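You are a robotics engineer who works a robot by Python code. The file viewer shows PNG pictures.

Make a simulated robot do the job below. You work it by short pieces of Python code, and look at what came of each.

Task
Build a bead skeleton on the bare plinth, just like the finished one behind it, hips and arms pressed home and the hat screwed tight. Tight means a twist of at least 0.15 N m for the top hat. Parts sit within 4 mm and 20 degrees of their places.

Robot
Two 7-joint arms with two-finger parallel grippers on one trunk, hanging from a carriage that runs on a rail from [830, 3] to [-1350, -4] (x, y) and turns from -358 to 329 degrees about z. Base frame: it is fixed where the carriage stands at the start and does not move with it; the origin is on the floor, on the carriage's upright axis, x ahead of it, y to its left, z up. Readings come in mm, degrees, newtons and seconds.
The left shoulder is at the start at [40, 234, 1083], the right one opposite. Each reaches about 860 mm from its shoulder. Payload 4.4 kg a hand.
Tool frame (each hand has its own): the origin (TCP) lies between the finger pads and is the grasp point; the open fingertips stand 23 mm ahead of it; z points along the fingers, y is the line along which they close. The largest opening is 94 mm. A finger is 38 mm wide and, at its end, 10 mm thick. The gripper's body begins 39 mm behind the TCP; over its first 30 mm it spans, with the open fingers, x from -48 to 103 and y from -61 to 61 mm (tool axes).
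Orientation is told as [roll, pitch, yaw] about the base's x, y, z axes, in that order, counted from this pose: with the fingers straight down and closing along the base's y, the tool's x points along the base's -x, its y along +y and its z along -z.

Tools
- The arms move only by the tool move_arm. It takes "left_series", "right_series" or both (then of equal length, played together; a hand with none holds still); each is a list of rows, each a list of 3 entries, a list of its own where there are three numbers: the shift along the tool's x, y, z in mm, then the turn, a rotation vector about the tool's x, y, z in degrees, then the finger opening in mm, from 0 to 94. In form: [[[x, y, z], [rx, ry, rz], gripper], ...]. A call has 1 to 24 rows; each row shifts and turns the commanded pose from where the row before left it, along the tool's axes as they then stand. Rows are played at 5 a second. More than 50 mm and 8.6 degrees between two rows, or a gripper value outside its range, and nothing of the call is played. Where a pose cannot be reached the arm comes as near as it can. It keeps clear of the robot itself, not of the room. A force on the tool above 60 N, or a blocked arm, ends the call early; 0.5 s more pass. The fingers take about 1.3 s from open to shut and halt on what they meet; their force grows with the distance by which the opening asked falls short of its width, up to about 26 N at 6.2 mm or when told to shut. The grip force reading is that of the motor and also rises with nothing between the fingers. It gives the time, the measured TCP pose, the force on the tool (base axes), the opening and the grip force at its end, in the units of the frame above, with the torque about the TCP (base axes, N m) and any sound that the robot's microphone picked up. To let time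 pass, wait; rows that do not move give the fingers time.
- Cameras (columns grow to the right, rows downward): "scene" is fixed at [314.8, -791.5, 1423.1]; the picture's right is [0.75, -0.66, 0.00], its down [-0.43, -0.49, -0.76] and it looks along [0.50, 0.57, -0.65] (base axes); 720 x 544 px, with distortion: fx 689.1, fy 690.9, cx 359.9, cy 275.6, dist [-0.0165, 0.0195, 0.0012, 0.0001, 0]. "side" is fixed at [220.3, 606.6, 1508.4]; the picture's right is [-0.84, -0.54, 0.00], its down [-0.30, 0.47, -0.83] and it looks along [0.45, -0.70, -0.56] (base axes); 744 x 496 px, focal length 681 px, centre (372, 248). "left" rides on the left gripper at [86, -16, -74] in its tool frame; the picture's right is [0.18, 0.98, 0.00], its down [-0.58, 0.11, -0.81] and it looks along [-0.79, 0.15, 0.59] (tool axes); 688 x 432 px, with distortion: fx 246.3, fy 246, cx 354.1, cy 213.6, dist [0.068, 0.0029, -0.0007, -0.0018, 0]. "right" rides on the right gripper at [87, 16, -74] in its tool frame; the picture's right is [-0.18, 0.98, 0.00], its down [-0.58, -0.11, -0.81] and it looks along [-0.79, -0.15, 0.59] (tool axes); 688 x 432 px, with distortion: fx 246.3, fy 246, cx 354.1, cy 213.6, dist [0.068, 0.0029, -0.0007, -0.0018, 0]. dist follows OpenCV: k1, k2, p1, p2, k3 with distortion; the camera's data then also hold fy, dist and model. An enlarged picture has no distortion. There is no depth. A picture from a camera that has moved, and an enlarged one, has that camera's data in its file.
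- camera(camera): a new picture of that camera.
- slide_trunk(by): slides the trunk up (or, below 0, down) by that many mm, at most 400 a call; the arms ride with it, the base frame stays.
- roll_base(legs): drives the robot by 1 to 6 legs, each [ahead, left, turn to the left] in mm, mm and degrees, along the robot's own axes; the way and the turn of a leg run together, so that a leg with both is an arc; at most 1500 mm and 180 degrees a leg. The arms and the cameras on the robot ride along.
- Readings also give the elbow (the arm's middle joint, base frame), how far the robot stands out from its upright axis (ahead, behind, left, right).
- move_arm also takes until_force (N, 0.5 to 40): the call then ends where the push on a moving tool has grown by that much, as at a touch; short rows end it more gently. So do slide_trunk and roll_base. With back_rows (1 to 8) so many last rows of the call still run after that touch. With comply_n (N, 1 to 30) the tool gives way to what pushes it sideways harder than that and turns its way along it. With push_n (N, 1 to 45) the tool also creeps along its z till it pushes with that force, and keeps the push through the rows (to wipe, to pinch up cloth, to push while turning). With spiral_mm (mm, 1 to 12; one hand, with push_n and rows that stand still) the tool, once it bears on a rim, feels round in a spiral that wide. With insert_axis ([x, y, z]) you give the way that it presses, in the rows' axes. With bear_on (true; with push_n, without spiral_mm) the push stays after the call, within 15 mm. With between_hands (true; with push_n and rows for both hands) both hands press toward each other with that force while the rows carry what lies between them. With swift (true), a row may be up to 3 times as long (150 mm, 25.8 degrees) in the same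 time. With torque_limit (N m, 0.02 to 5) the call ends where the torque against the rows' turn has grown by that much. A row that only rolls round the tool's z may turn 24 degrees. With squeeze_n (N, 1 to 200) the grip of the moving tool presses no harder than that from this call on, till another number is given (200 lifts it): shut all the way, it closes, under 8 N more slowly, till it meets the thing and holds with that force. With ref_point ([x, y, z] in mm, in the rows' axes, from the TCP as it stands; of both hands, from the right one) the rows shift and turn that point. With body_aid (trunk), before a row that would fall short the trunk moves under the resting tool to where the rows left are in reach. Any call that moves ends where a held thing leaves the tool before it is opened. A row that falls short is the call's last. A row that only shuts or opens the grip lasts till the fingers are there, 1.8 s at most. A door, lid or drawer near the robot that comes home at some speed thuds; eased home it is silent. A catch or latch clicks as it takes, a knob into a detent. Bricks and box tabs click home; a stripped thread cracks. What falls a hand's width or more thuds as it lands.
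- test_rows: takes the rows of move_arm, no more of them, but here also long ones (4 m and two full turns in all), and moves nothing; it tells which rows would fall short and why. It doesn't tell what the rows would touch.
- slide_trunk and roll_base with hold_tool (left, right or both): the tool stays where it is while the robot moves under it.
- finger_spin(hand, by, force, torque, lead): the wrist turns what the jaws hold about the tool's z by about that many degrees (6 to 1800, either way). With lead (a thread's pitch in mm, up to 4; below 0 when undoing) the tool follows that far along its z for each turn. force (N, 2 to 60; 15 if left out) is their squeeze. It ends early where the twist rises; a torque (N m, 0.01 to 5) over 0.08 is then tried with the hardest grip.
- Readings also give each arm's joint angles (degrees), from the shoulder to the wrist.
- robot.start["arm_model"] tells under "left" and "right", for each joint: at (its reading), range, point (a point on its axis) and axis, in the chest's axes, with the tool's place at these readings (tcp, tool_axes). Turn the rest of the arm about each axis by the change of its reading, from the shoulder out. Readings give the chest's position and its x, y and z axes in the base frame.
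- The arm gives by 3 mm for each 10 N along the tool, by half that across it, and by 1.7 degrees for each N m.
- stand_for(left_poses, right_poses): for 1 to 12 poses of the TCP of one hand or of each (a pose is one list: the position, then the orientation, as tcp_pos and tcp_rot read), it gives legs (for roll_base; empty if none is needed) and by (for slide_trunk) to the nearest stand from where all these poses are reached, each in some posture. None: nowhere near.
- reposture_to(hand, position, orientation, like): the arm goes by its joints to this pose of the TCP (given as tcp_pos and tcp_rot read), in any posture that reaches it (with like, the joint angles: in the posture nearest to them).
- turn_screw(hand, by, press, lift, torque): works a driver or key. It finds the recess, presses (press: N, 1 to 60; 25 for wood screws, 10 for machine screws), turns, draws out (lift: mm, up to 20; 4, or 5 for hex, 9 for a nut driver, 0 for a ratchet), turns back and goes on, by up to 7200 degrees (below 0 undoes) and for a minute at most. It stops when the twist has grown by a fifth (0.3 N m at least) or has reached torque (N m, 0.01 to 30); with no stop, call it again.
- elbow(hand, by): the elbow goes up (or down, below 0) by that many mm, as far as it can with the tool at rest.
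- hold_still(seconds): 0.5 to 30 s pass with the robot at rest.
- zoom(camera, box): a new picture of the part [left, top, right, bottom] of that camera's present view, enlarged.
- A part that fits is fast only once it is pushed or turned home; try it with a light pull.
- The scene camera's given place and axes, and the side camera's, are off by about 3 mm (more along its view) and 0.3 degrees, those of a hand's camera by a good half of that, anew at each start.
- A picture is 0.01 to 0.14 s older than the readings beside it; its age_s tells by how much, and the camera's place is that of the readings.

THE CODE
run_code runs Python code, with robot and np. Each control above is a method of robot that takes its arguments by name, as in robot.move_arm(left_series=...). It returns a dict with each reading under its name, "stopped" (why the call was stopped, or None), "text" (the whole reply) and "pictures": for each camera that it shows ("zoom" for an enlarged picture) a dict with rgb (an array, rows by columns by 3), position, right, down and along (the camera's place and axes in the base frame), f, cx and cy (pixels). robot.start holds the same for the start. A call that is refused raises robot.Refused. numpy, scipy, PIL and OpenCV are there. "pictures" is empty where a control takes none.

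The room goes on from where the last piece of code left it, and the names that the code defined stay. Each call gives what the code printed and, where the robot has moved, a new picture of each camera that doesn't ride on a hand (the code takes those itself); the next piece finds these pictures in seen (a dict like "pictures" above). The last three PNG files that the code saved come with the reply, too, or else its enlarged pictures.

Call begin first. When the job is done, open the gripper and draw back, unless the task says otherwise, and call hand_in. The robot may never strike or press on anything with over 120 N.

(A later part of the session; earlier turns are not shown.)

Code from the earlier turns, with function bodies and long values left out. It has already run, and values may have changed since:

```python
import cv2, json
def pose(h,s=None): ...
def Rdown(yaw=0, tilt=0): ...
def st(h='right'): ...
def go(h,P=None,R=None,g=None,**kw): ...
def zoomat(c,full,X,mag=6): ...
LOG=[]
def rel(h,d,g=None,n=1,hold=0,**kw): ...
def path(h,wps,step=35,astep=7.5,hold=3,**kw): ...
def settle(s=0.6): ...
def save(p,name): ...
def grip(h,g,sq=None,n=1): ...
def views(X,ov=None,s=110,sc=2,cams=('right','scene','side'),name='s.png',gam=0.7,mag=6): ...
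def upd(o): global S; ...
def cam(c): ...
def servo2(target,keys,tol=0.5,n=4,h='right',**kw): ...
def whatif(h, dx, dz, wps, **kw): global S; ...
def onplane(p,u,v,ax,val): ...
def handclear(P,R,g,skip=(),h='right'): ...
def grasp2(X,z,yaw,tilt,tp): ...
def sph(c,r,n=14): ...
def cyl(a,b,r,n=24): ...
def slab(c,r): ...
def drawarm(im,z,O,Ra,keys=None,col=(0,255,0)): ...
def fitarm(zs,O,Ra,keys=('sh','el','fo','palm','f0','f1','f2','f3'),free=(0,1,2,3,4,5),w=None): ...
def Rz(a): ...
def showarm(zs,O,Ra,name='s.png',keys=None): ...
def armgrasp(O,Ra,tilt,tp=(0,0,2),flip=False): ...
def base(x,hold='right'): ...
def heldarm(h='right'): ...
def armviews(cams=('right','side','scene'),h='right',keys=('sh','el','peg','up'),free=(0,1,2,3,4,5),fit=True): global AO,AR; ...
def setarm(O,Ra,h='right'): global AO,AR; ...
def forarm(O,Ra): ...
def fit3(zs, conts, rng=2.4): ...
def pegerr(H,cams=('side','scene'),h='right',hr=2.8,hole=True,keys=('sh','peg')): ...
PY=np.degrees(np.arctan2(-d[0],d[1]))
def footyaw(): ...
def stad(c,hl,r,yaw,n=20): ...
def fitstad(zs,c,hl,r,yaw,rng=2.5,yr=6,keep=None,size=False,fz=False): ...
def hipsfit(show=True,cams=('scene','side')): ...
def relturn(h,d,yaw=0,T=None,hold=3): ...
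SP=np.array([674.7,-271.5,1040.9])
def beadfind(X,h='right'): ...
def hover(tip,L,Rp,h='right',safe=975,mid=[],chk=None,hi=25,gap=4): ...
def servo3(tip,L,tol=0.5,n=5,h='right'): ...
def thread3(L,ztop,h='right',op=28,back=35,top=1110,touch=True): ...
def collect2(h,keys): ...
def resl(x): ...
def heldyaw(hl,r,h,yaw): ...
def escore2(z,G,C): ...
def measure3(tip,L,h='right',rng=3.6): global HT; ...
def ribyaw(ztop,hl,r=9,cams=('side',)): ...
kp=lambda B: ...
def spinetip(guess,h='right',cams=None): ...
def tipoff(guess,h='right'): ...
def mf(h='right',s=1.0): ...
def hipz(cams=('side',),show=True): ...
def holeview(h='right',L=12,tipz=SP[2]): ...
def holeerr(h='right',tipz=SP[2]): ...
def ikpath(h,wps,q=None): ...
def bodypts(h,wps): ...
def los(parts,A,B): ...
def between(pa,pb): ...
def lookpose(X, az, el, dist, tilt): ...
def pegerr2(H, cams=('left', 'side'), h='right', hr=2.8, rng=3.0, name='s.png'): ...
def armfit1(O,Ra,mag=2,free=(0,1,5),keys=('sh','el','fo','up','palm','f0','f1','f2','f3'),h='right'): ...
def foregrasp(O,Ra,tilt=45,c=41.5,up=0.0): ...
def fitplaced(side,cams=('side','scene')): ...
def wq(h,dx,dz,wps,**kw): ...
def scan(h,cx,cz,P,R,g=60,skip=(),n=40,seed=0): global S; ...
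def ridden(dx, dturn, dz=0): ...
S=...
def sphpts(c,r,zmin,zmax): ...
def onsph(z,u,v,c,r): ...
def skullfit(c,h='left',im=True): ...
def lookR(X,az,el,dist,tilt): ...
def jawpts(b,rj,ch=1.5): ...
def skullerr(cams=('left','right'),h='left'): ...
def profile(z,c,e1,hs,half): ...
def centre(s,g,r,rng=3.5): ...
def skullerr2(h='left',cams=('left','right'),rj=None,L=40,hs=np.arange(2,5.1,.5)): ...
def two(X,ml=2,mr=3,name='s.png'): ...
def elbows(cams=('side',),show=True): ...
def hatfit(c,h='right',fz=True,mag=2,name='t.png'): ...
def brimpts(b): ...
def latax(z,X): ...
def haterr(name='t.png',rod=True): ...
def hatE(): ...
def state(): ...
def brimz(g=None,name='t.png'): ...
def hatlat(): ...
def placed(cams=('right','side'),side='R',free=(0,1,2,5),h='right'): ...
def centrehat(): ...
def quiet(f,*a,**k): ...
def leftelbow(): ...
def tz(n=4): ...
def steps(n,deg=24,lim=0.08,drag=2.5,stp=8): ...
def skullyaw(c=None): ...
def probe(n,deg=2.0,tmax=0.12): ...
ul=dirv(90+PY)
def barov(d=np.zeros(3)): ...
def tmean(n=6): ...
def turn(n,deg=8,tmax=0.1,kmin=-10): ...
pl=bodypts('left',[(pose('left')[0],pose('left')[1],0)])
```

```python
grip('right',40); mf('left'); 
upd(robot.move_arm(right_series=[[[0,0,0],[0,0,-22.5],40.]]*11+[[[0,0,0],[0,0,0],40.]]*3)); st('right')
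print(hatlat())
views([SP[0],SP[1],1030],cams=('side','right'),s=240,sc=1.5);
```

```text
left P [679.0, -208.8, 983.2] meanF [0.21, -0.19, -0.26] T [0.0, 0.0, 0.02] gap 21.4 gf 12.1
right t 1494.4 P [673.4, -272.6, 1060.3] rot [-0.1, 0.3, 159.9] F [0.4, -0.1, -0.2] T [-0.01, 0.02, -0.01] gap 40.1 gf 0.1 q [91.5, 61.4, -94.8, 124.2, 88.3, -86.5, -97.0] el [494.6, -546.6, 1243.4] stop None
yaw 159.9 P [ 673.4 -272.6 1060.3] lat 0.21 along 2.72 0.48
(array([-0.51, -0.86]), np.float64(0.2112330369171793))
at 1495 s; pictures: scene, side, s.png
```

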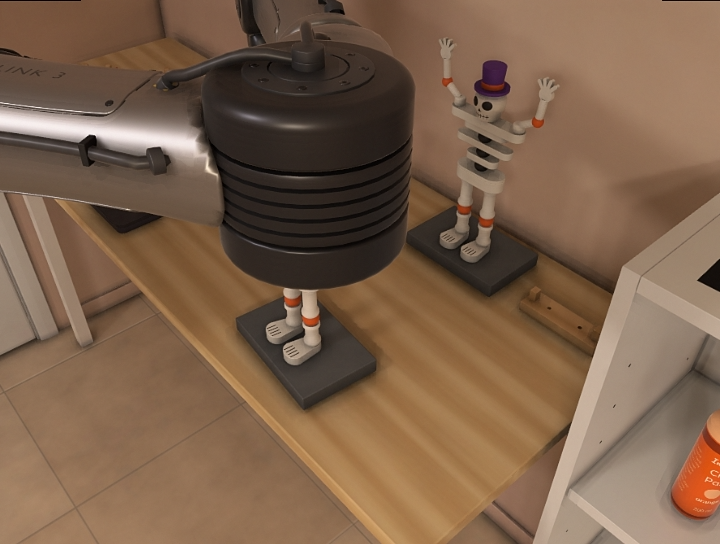

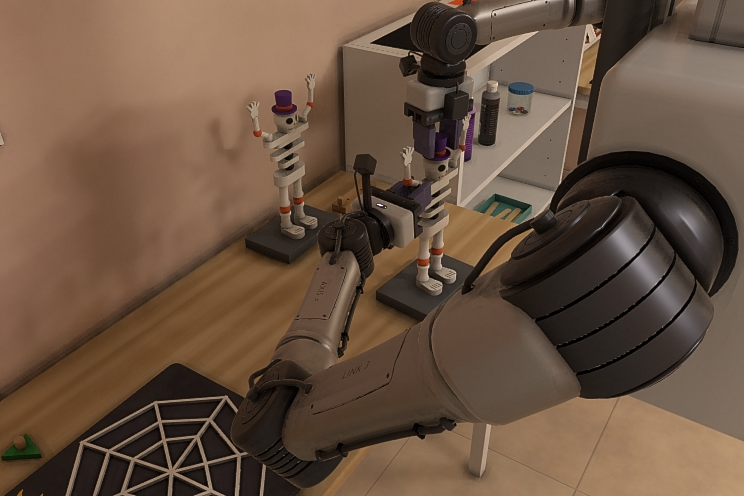

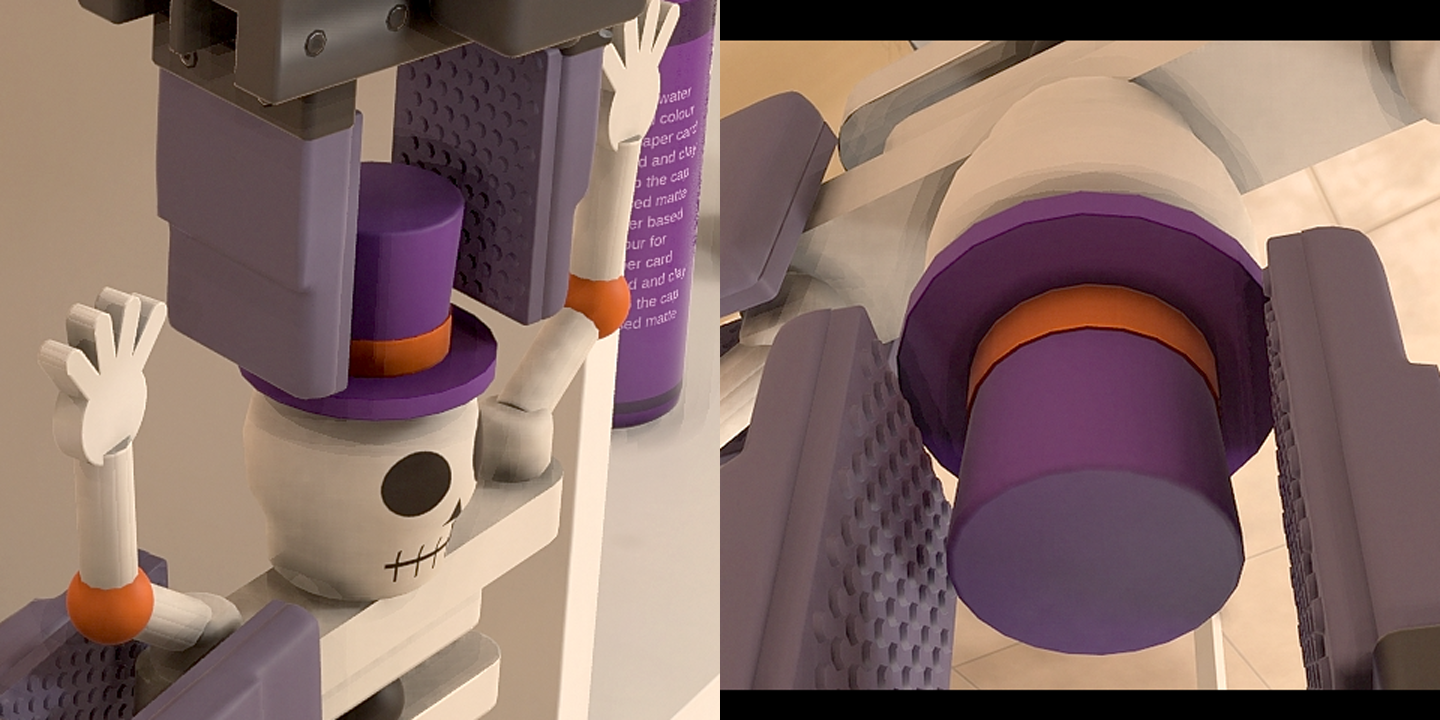

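```python
grip('right',0,sq=6); mf('right'); grip('right',0,sq=200); mf('right'); mf('left')
turn(9,tmax=0.13)
views([SP[0],SP[1],985],cams=('side',),s=260,sc=1.5);
```

```text
right P [673.4, -272.7, 1060.3] meanF [0.1, 0.0, 0.14] T [-0.02, 0.0, 0.0] gap 30.0 gf 6.6
right P [673.3, -272.7, 1060.3] meanF [0.04, -0.08, 0.1] T [0.0, -0.01, 0.01] gap 29.3 gf 24.7
left P [678.9, -208.8, 983.2] meanF [-0.26, -0.02, -0.04] T [-0.01, 0.0, 0.0] gap 21.4 gf 12.3
yaw 152.0 t0 0.18 T [-0.02  0.01  0.08] F [-0.2 -0.   0.7] L [ 0.44 -0.02 -0.01 -0.    0.01 -0.02] bar 0.5 skull -1.8 
yaw 143.8 t0 0.18 T [-0.    0.    0.09] F [-0.2  0.   0.2] L [ 0.41  0.22 -0.   -0.01  0.   -0.02] bar 0.3 skull -1.4 
yaw 136.0 t0 0.15 T [-0.    0.02  0.1 ] F [ 0.1 -0.3  0.1] L [ 0.5   0.25  0.02  0.   -0.01 -0.03] bar 0.2 skull -2.2 
yaw 127.8 t0 0.23 T [-0.01 -0.01  0.1 ] F [-0.2 -0.3  0.2] L [ 0.66  0.19  0.03  0.   -0.03 -0.02] bar 0.2 skull -1.8 
yaw 120.2 t0 0.23 T [-0.01 -0.01  0.12] F [-0.3 -0.2  0. ] L [ 1.    0.34 -0.11 -0.    0.    0.01] bar 0.1 skull -2.7 
yaw 112.2 t0 0.23 T [-0.02 -0.02  0.19] F [-1. -1. -0.] L [1.79 0.53 0.13 0.01 0.05 0.05] bar -0.2 skull -2.2
at 1521 s; pictures: scene, side, s.png
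```

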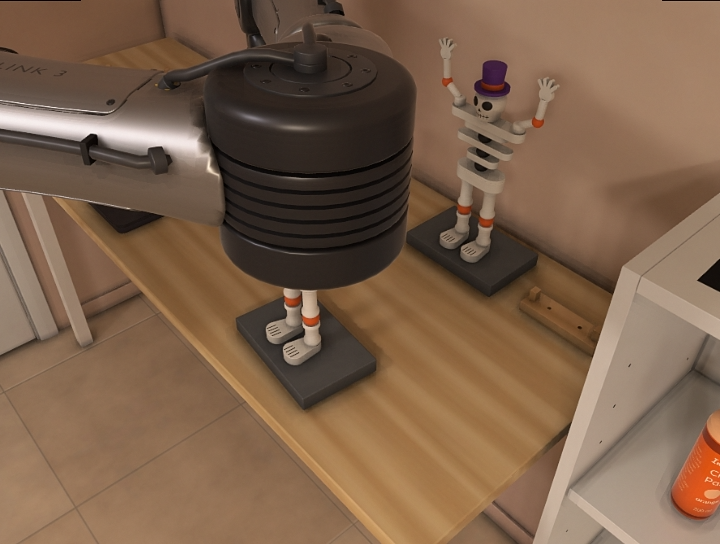

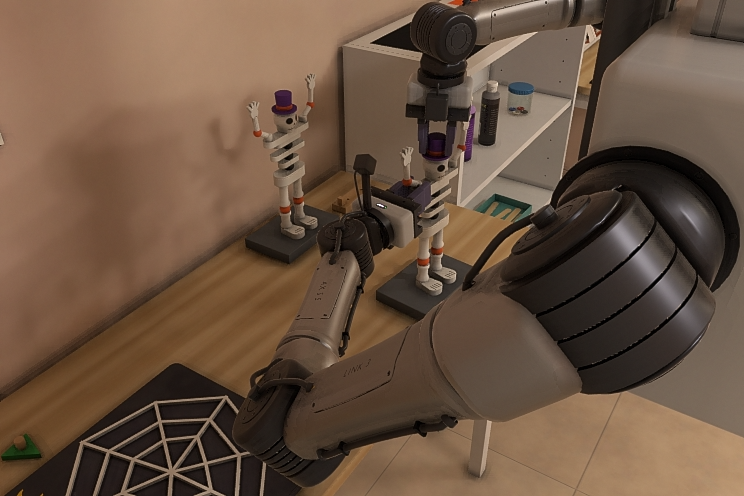

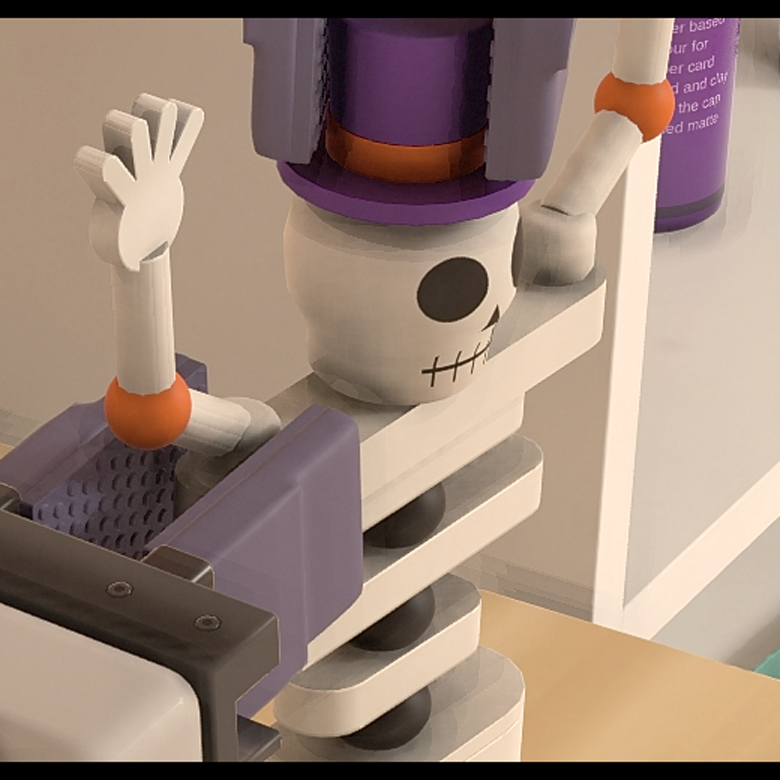

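```python
def share(n=12):
    T,F,L=tmean(n); r=(pose('left')[0]-pose('right')[0])/1000
    tl=L[5]+r[0]*L[1]-r[1]*L[0]
    print('yaw %.1f'%S['right_tcp_rot'][2],'hat twist %.3f'%T[2],'left share %.3f'%tl,'through spine %.3f'%(T[2]+tl),'F',F.round(1),'L',L.round(2)); return T[2],tl
share(); share()
p=cam('scene'); z=zoomat('scene',p,np.array([SP[0],SP[1],800.]),3); save(z['rgb'],'p.png'); ZP0=z
print([l for t in LOG[-400:] for l in t.split('\n') if 'heard' in l])
```

```text
yaw 112.2 hat twist 0.184 left share -0.009 through spine 0.175 F [-0.5 -0.6 -0. ] L [1.26 0.6  0.   0.01 0.02 0.07]
yaw 112.0 hat twist 0.149 left share -0.001 through spine 0.149 F [-0.5 -0.6 -0. ] L [1.06 0.5  0.07 0.   0.01 0.07]
['heard: pop']
at 1534 s; pictures: scene, side, p.png
```

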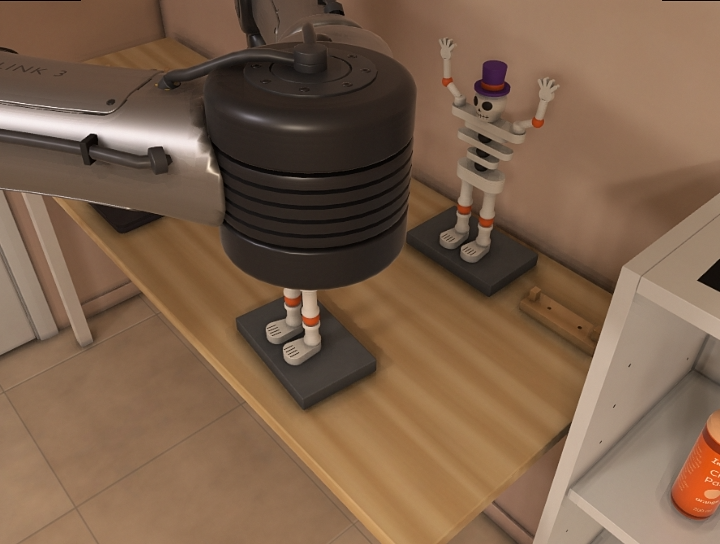

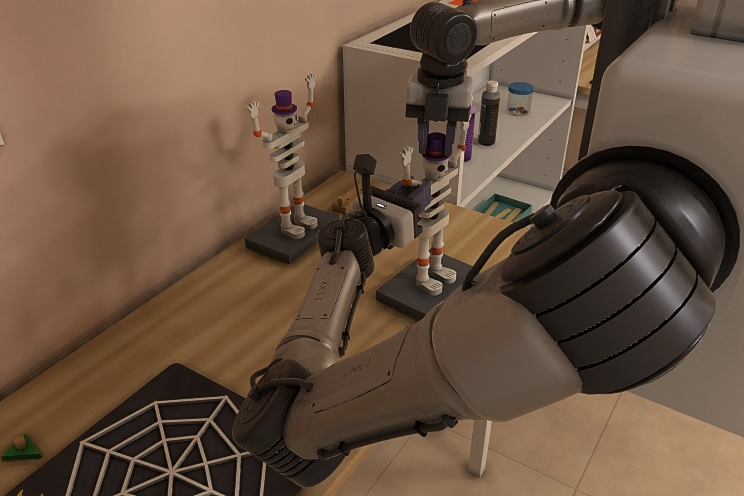

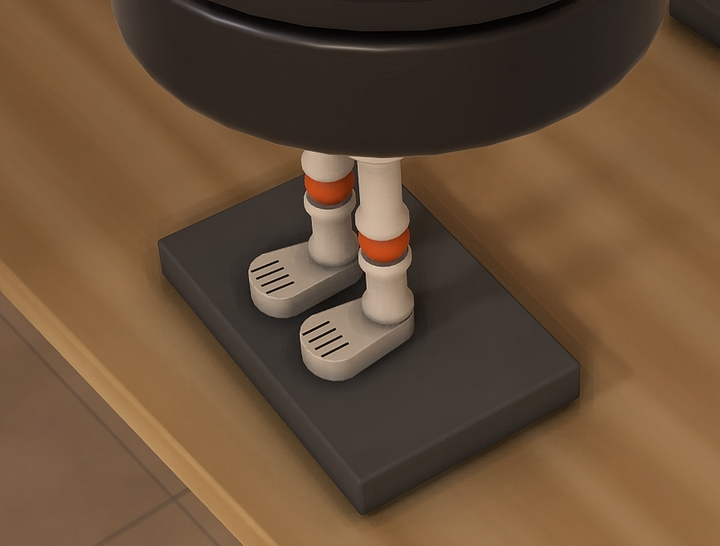

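```python
def plinthshift():
    z=zoomat('scene',cam('scene'),np.array([SP[0],SP[1],800.]),3); a=cv2.cvtColor(ZP0['rgb'],cv2.COLOR_RGB2GRAY).astype(np.float32); b=cv2.cvtColor(z['rgb'],cv2.COLOR_RGB2GRAY).astype(np.float32); out=[]
    for u,v in [(165,255),(365,495),(572,380)]:
        t=a[v-30:v+30,u-30:u+30]; r=cv2.matchTemplate(b[v-48:v+48,u-48:u+48],t,cv2.TM_CCOEFF_NORMED); y,x=np.unravel_index(r.argmax(),r.shape); out.append((int(x-18),int(y-18)))
    return out
def fine(n,deg=2,tmax=0.26):
    for i in range(n):
        o=upd(robot.move_arm(right_series=[[[0,0,0],[0,0,deg],0.0]]+[[[0,0,0],[0,0,0],0.0]]))
        t0=S['right_torque'][2]; print('t0',t0,end=' '); t,tl=share(4); ps=plinthshift(); print('     plinth px',ps,'skull %.1f'%quiet(skullyaw),o['stopped'] or '')
        if o['stopped'] or t>tmax or t0>0.36 or np.abs(ps).max()>5: break
fine(5)
```

```text
t0 0.27 yaw 110.5 hat twist 0.230 left share -0.029 through spine 0.201 F [-0.3 -0.5  0. ] L [ 1.1   0.32 -0.13 -0.01  0.01  0.04]
     plinth px [(0, 0), (0, 0), (0, 0)] skull -1.8 
t0 0.33 yaw 108.5 hat twist 0.283 left share 0.011 through spine 0.293 F [-0.4 -0.4  0.1] L [ 0.77  0.46 -0.07  0.02  0.01  0.06]
     plinth px [(0, 0), (0, 0), (0, 0)] skull -3.2
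at 1539 s; pictures: scene, side, 2979_zoom.png, 2986_zoom.png, 2988_zoom.png
```

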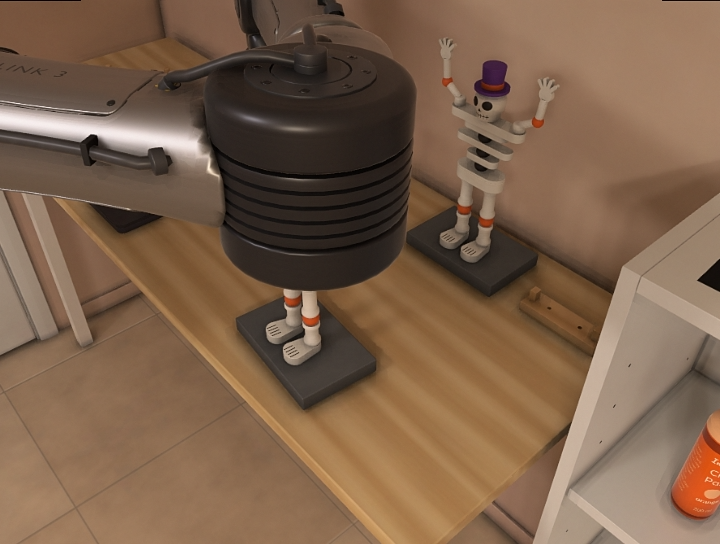

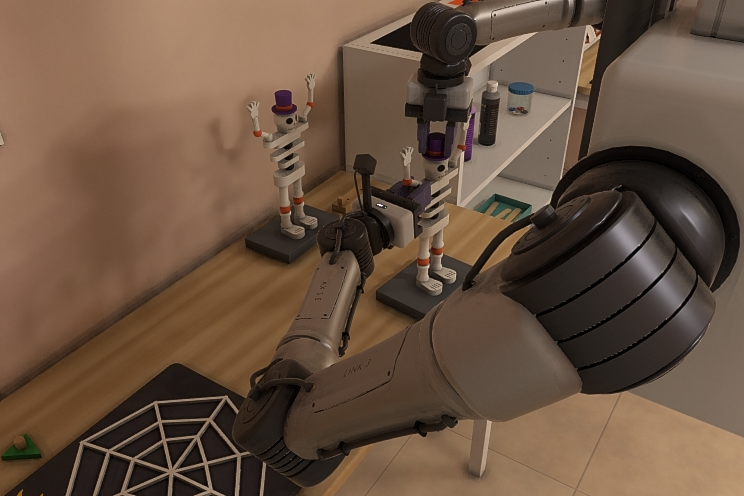

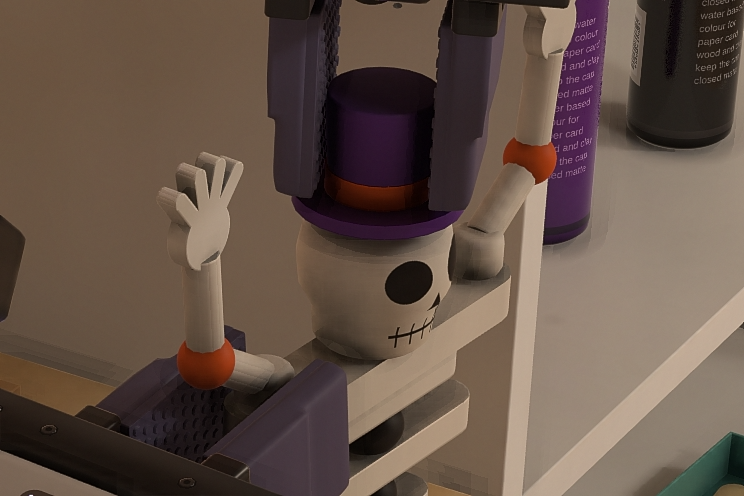

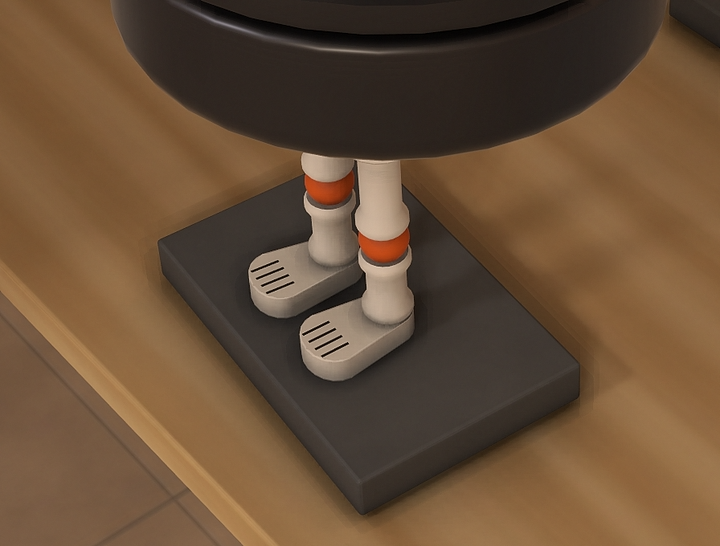

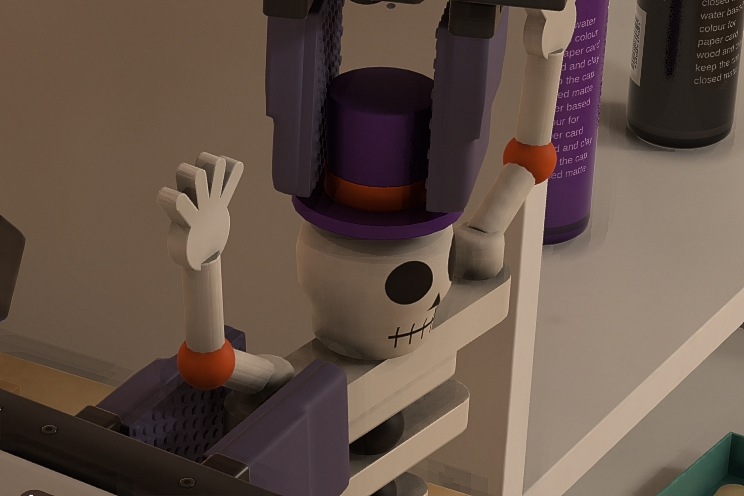

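```python
share(10); share(10); print(plinthshift())
```

```text
yaw 108.4 hat twist 0.251 left share -0.008 through spine 0.243 F [-0.2 -0.3 -0.1] L [0.88 0.37 0.08 0.02 0.01 0.05]
yaw 108.4 hat twist 0.238 left share -0.006 through spine 0.232 F [-0.2 -0.5  0. ] L [ 0.72  0.3  -0.02  0.01  0.01  0.04]
[(0, 0), (0, 0), (0, 0)]
at 1549 s; pictures: scene, side, 3011_zoom.png
```

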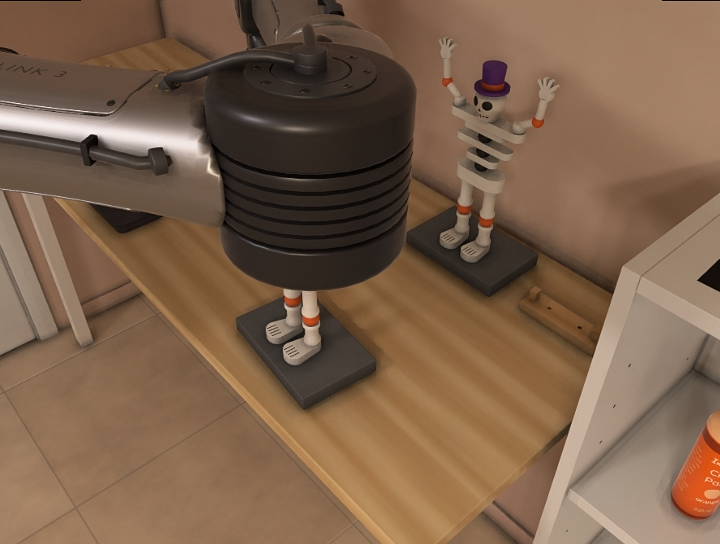

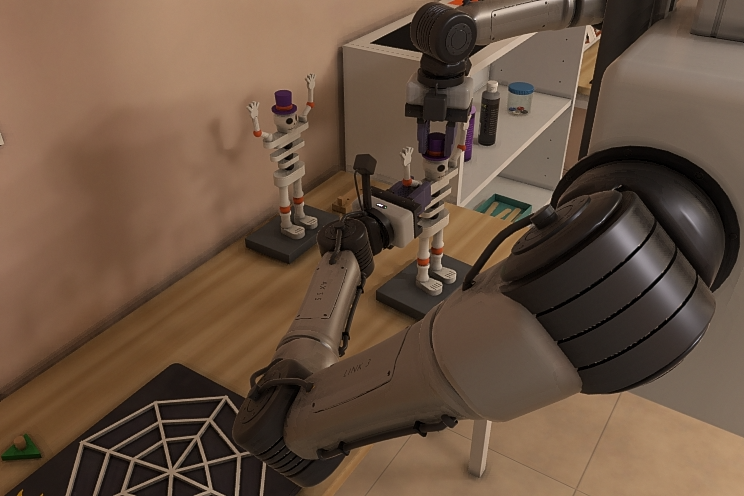

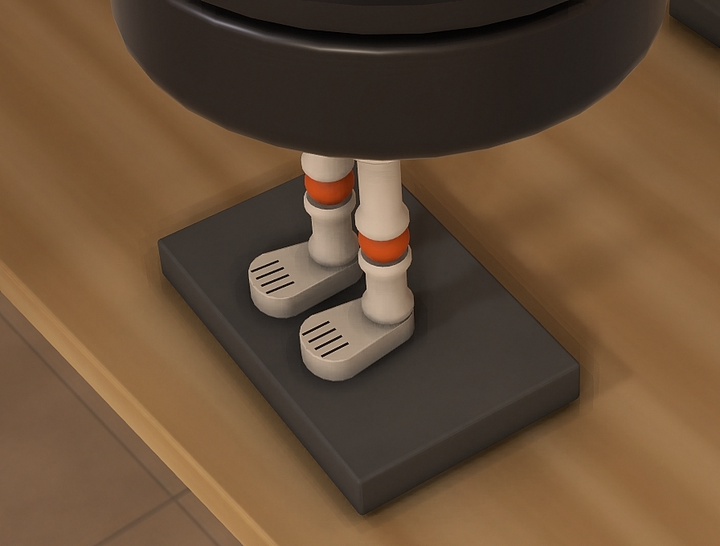

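```python
upd(robot.move_arm(right_series=[[[0,0,0],[0,0,-1.5],0.0]]*2+[[[0,0,0],[0,0,0],0.0]])); share(4)
grip('right',42); mf('right'); mf('left')
print('bar',leftelbow()); skullyaw()
rel('right',[0,0,45],n=3,hold=2); st('right')
views([SP[0],SP[1],985],cams=('side',),s=260,sc=1.5);
```

```text
yaw 110.5 hat twist -0.103 left share 0.108 through spine 0.005 F [1.  0.1 0.2] L [-1.8   0.02 -0.15  0.    0.01 -0.01]
right P [673.5, -273.1, 1060.2] meanF [-0.23, -0.07, 0.04] T [0.03, -0.02, 0.0] gap 42.3 gf 0.1
left P [678.3, -208.9, 983.9] meanF [-0.06, -0.02, -0.02] T [0.03, 0.04, -0.01] gap 21.4 gf 11.6
bar 0.655016008160249
eye [128.7  161.77] skull yaw off -1.5
right t 1555.3 P [673.0, -273.9, 1104.4] rot [-0.1, 0.3, 111.1] F [-0.4, -0.2, 0.5] T [0.0, -0.01, 0.0] gap 42.3 gf 0.1 q [94.4, 61.4, -89.7, 124.0, 93.8, -92.3, -48.4] el [496.0, -547.9, 1249.2] stop None
at 1555 s; pictures: scene, side, s.png
```

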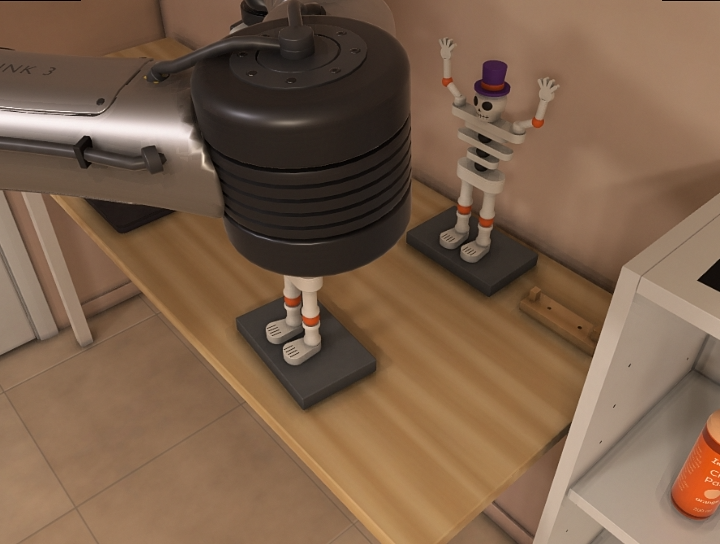

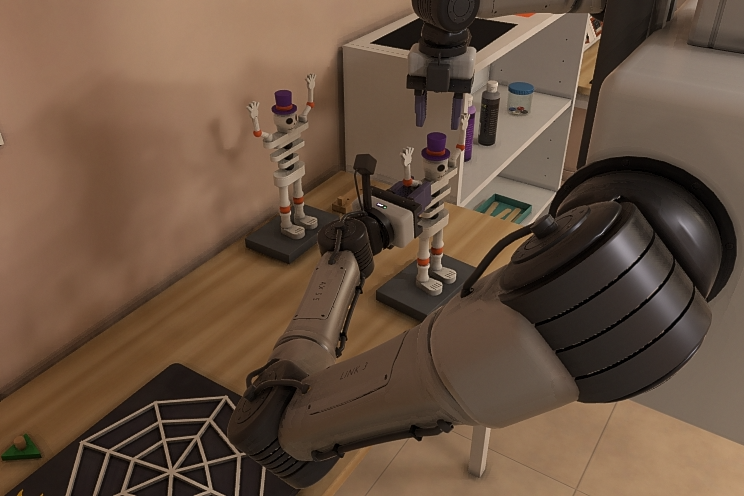

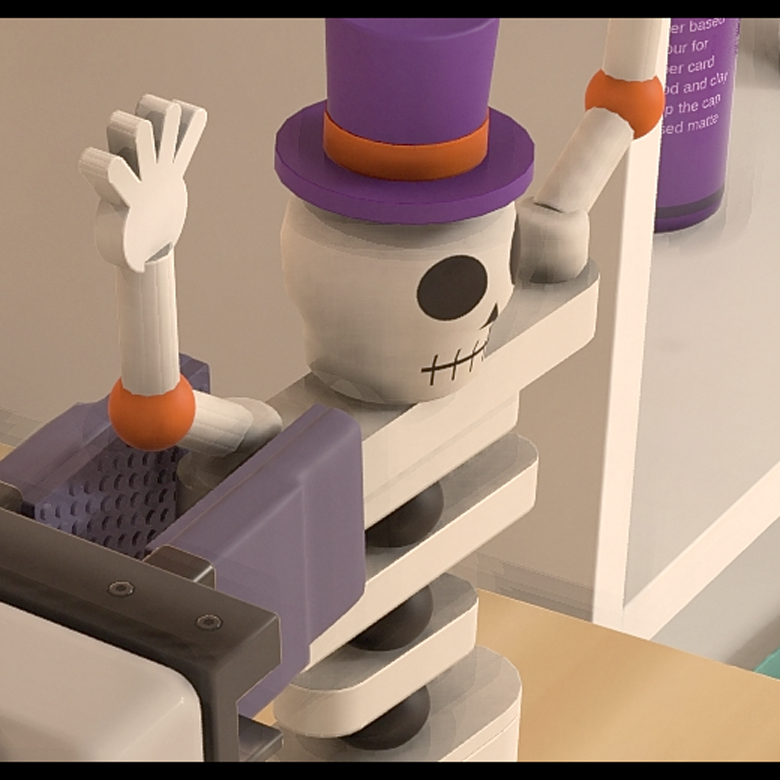

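```python
rel('right',[0,0,-44.1],n=6,until_force=2); settle(0.5); st('right'); hatlat()
grip('right',0,sq=6); mf('right'); grip('right',0,sq=200); mf('right'); mf('left')
fine(7,deg=1.0,tmax=0.255)
```

```text
right t 1557.9 P [674.0, -272.9, 1061.3] rot [-0.1, 0.3, 111.1] F [-0.7, -0.4, -0.3] T [-0.01, 0.02, -0.03] gap 42.3 gf 0.0 q [89.6, 61.4, -91.7, 124.2, 88.4, -88.5, -48.2] el [498.1, -547.7, 1230.9] stop None
yaw 111.1 P [ 674.  -272.9 1061.3] lat -0.16 along 1.95 0.46
right P [674.0, -272.9, 1061.3] meanF [0.46, 0.01, 0.13] T [-0.01, 0.04, -0.01] gap 29.6 gf 6.5
right P [674.0, -272.8, 1061.4] meanF [0.36, -0.1, 0.25] T [0.01, 0.01, 0.0] gap 29.3 gf 25.0
left P [678.7, -209.3, 983.3] meanF [-0.61, 0.04, 0.06] T [0.02, -0.02, -0.03] gap 21.4 gf 12.0
t0 0.11 yaw 110.1 hat twist 0.062 left share -0.055 through spine 0.008 F [ 0.1  0.6 -0. ] L [-0.05 -0.54  0.01  0.01  0.01 -0.06]
     plinth px [(0, 0), (0, 0), (0, 0)] skull -2.3 
t0 0.18 yaw 109.3 hat twist 0.130 left share -0.088 through spine 0.042 F [-0.2  0.4  0.1] L [ 0.72 -0.5  -0.21  0.01  0.01 -0.04]
     plinth px [(0, 0), (0, 0), (0, 0)] skull -3.1 
t0 0.33 yaw 108.4 hat twist 0.295 left share -0.051 through spine 0.244 F [-0.  -0.1  0. ] L [ 0.43 -0.2  -0.12 -0.01  0.   -0.02]
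     plinth px [(0, 0), (0, 0), (0, 0)] skull -2.9
at 1571 s; pictures: scene, side, 3055_zoom.png, 3062_zoom.png, 3064_zoom.png
```

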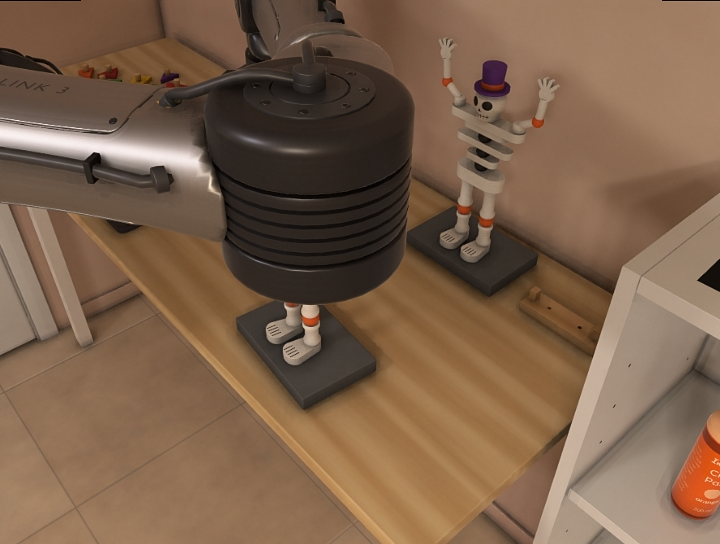

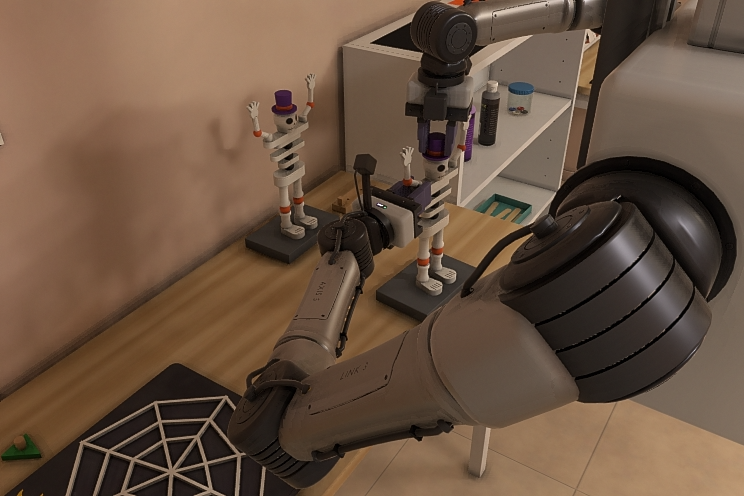

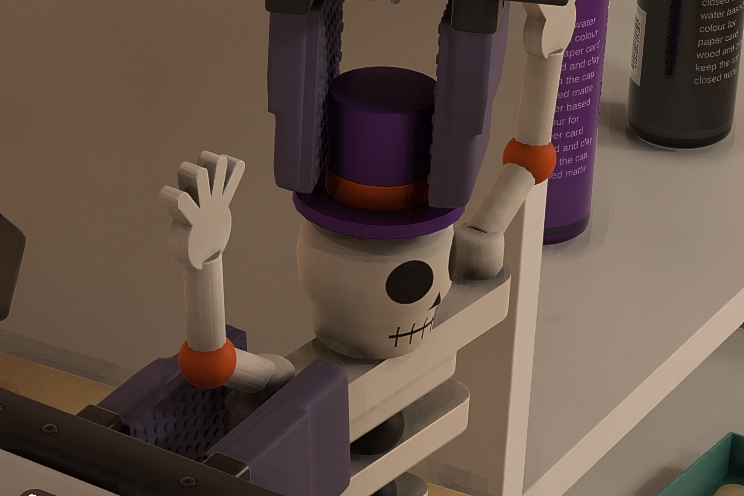

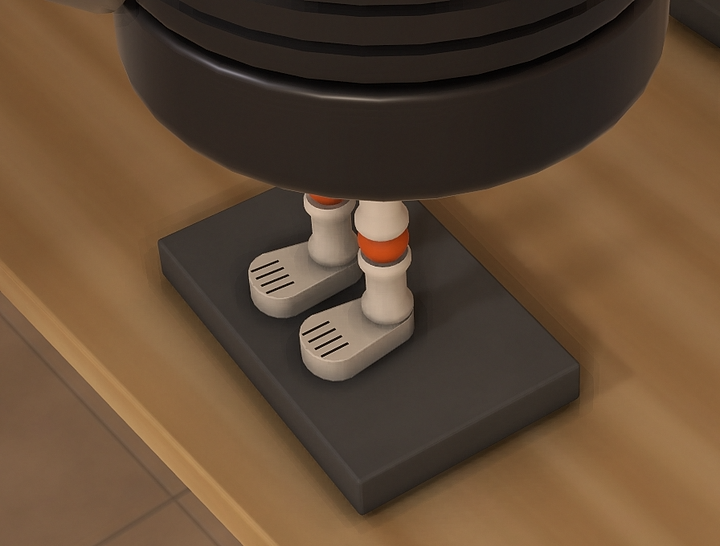

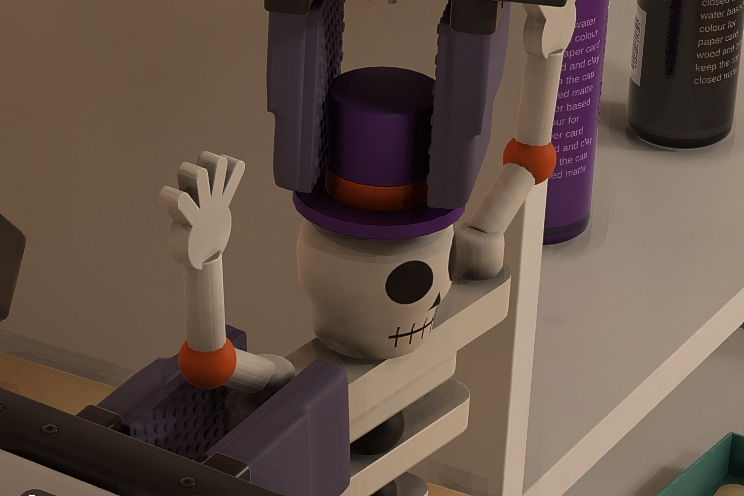

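```python
fine(2,deg=1.0,tmax=0.31); share(6)
grip('right',42); mf('right'); mf('left')
print('bar',leftelbow()); skullyaw()
rel('right',[0,0,45],n=3,hold=2); st('right')
print([l for t in LOG[-200:] for l in t.split('\n') if 'heard' in l])
views([SP[0],SP[1],985],cams=('side',),s=260,sc=1.5);
```

```text
t0 0.32 yaw 107.4 hat twist 0.300 left share 0.002 through spine 0.302 F [-0.1 -0.2  0.1] L [ 0.28 -0.05 -0.09  0.01 -0.02  0.02]
     plinth px [(0, 0), (0, 0), (0, 0)] skull -3.3 
t0 0.32 yaw 106.3 hat twist 0.328 left share -0.016 through spine 0.312 F [-0.  -0.1 -0. ] L [ 0.57 -0.3   0.14 -0.01 -0.02  0.02]
     plinth px [(0, 0), (0, 0), (0, 0)] skull -4.0 
yaw 106.3 hat twist 0.293 left share 0.004 through spine 0.297 F [-0.1 -0.  -0. ] L [ 0.35 -0.12  0.5  -0.01 -0.02  0.03]
right P [673.2, -274.4, 1062.5] meanF [-0.1, -0.1, 0.12] T [-0.02, 0.01, 0.02] gap 42.1 gf 0.1
left P [678.8, -209.3, 983.4] meanF [0.1, 0.03, -0.15] T [-0.04, -0.03, -0.03] gap 21.4 gf 12.5
bar 0.3030552587503163
eye [126.94 159.32] skull yaw off -3.6
right t 1583.9 P [674.7, -274.0, 1106.5] rot [-0.2, 0.3, 105.8] F [0.5, 0.9, -1.4] T [-0.03, -0.02, 0.02] gap 42.1 gf 0.0 q [93.5, 61.4, -88.9, 124.0, 93.4, -92.6, -43.1] el [496.7, -542.1, 1250.8] stop None
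[]
at 1584 s; pictures: scene, side, s.png
```

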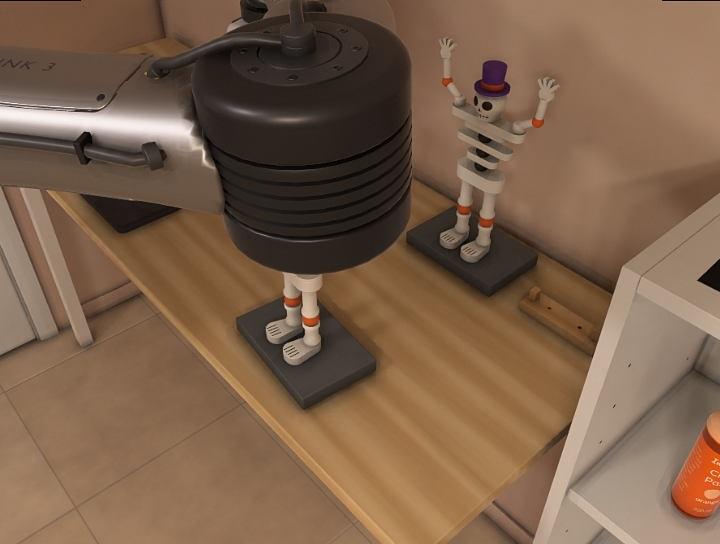

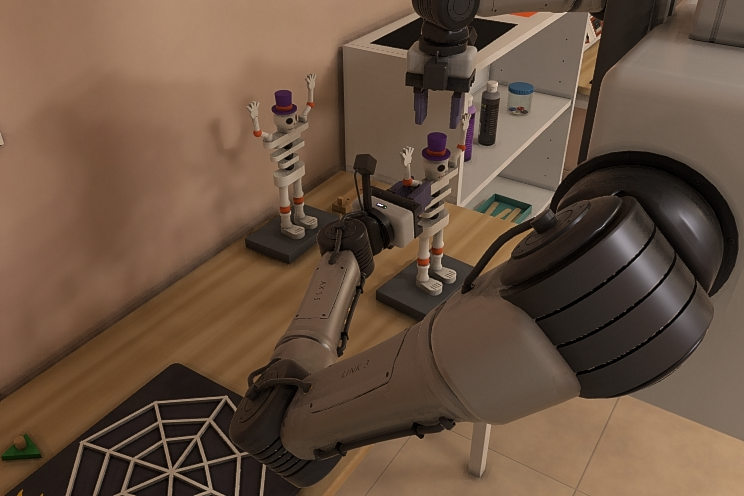

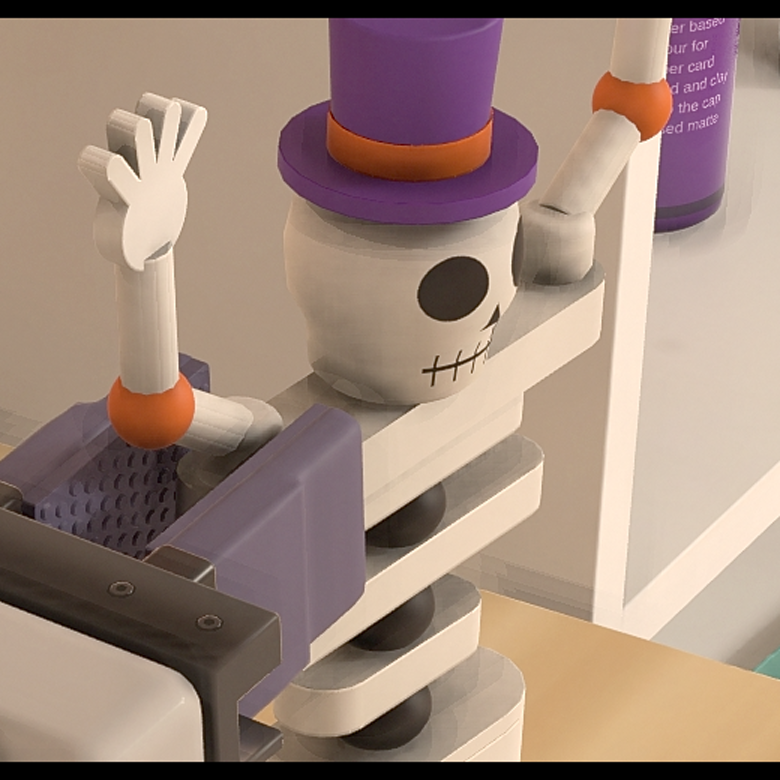

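```python
grip('left',28,n=2); grip('left',40); mf('left')
rel('left',40*ul,n=5,until_force=2); settle(0.5); st('left')
rel('left',70*ul,n=4,hold=2); st('left')
print('bar',leftelbow()); skullyaw(); hipz()
views([SP[0],SP[1],985],cams=('side',),s=260,sc=1.5,mag=5);
```

```text
left P [678.9, -209.3, 983.3] meanF [-0.18, -0.1, 0.01] T [0.0, 0.03, 0.01] gap 40.4 gf 0.1
left t 1589.1 P [682.8, -170.8, 982.0] rot [-178.9, 82.7, -94.2] F [0.4, 0.3, -0.4] T [-0.02, 0.02, 0.0] gap 40.4 gf 0.0 q [42.4, 11.5, -71.2, 87.4, -36.1, 28.9, -98.2] el [549.7, 285.6, 972.9] stop None
left t 1590.6 P [689.7, -99.7, 983.4] rot [-178.8, 82.7, -94.2] F [-0.4, 0.1, -0.2] T [0.01, 0.02, 0.01] gap 40.4 gf 0.1 q [41.8, 21.0, -68.8, 94.0, -34.0, 32.2, -97.5] el [538.8, 341.3, 971.9] stop None
bar 0.06841475914369446
eye [127.32 161.1 ] skull yaw off -2.5
hips top [ 674.62 -271.72  913.05] 0.28938451122623104
at 1591 s; pictures: scene, side, h.png, s.png
```

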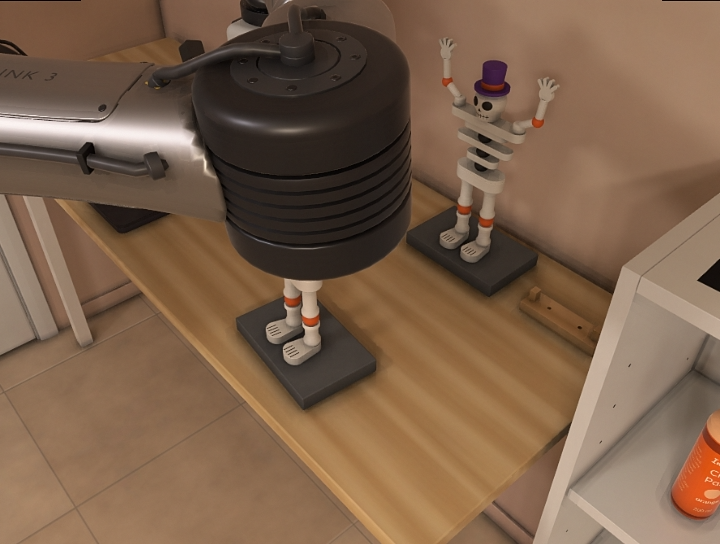

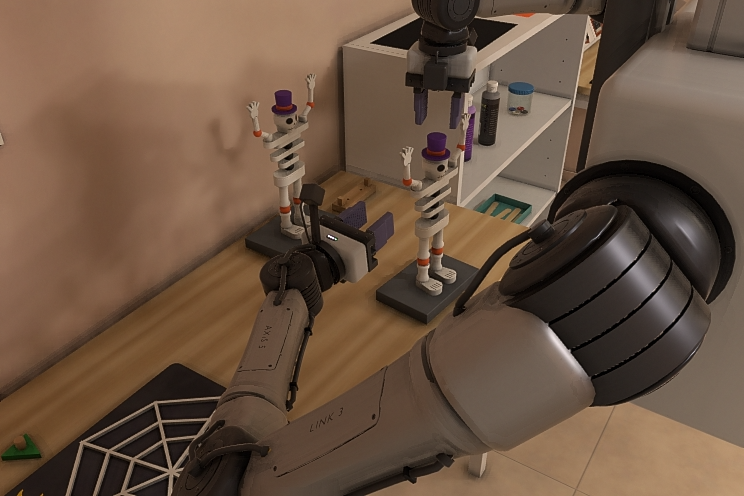

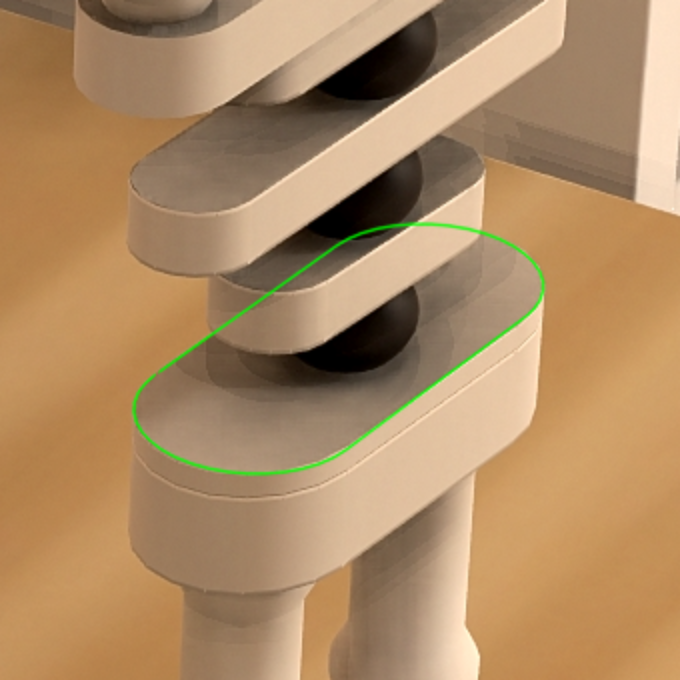

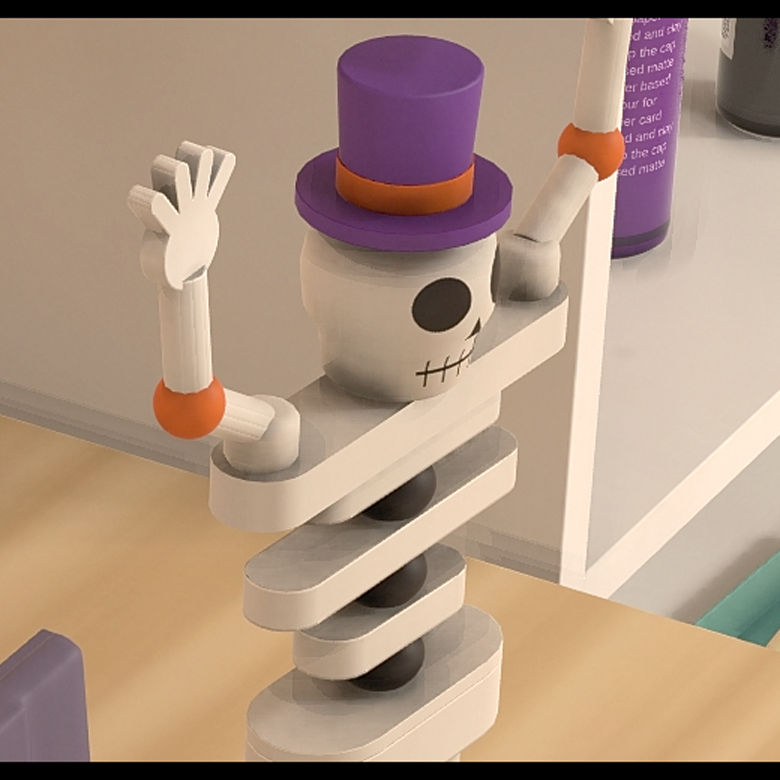

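```python
path('left',[([680,120,1020],Rdown(80,65),40)],step=30,astep=6); st('left')
grip('right',6); go('right',[673.8,-272.4,1089.5],Rdown(90+PY+10,0),6,step=8,astep=4); mf('right')
two([SP[0],SP[1],1060]) if False else None
views([SP[0],SP[1],1055],cams=('side','right'),s=200,sc=1.8);
```

```text
pos err [ 1.6 -0.9 -2.3]
left t 1592.9 P [678.4, 120.9, 1022.3] rot [0.6, 64.9, 80.7] F [-0.3, -0.3, -0.1] T [0.04, 0.01, 0.02] gap 40.4 gf 0.1 q [67.5, 55.2, -85.5, 113.4, -46.3, 42.9, -73.0] el [512.3, 526.0, 1143.9] stop None
right P [673.2, -273.1, 1090.0] meanF [-0.44, 0.09, 0.03] T [-0.02, 0.0, -0.05] gap 6.5 gf 0.1
at 1596 s; pictures: scene, side, s.png
```

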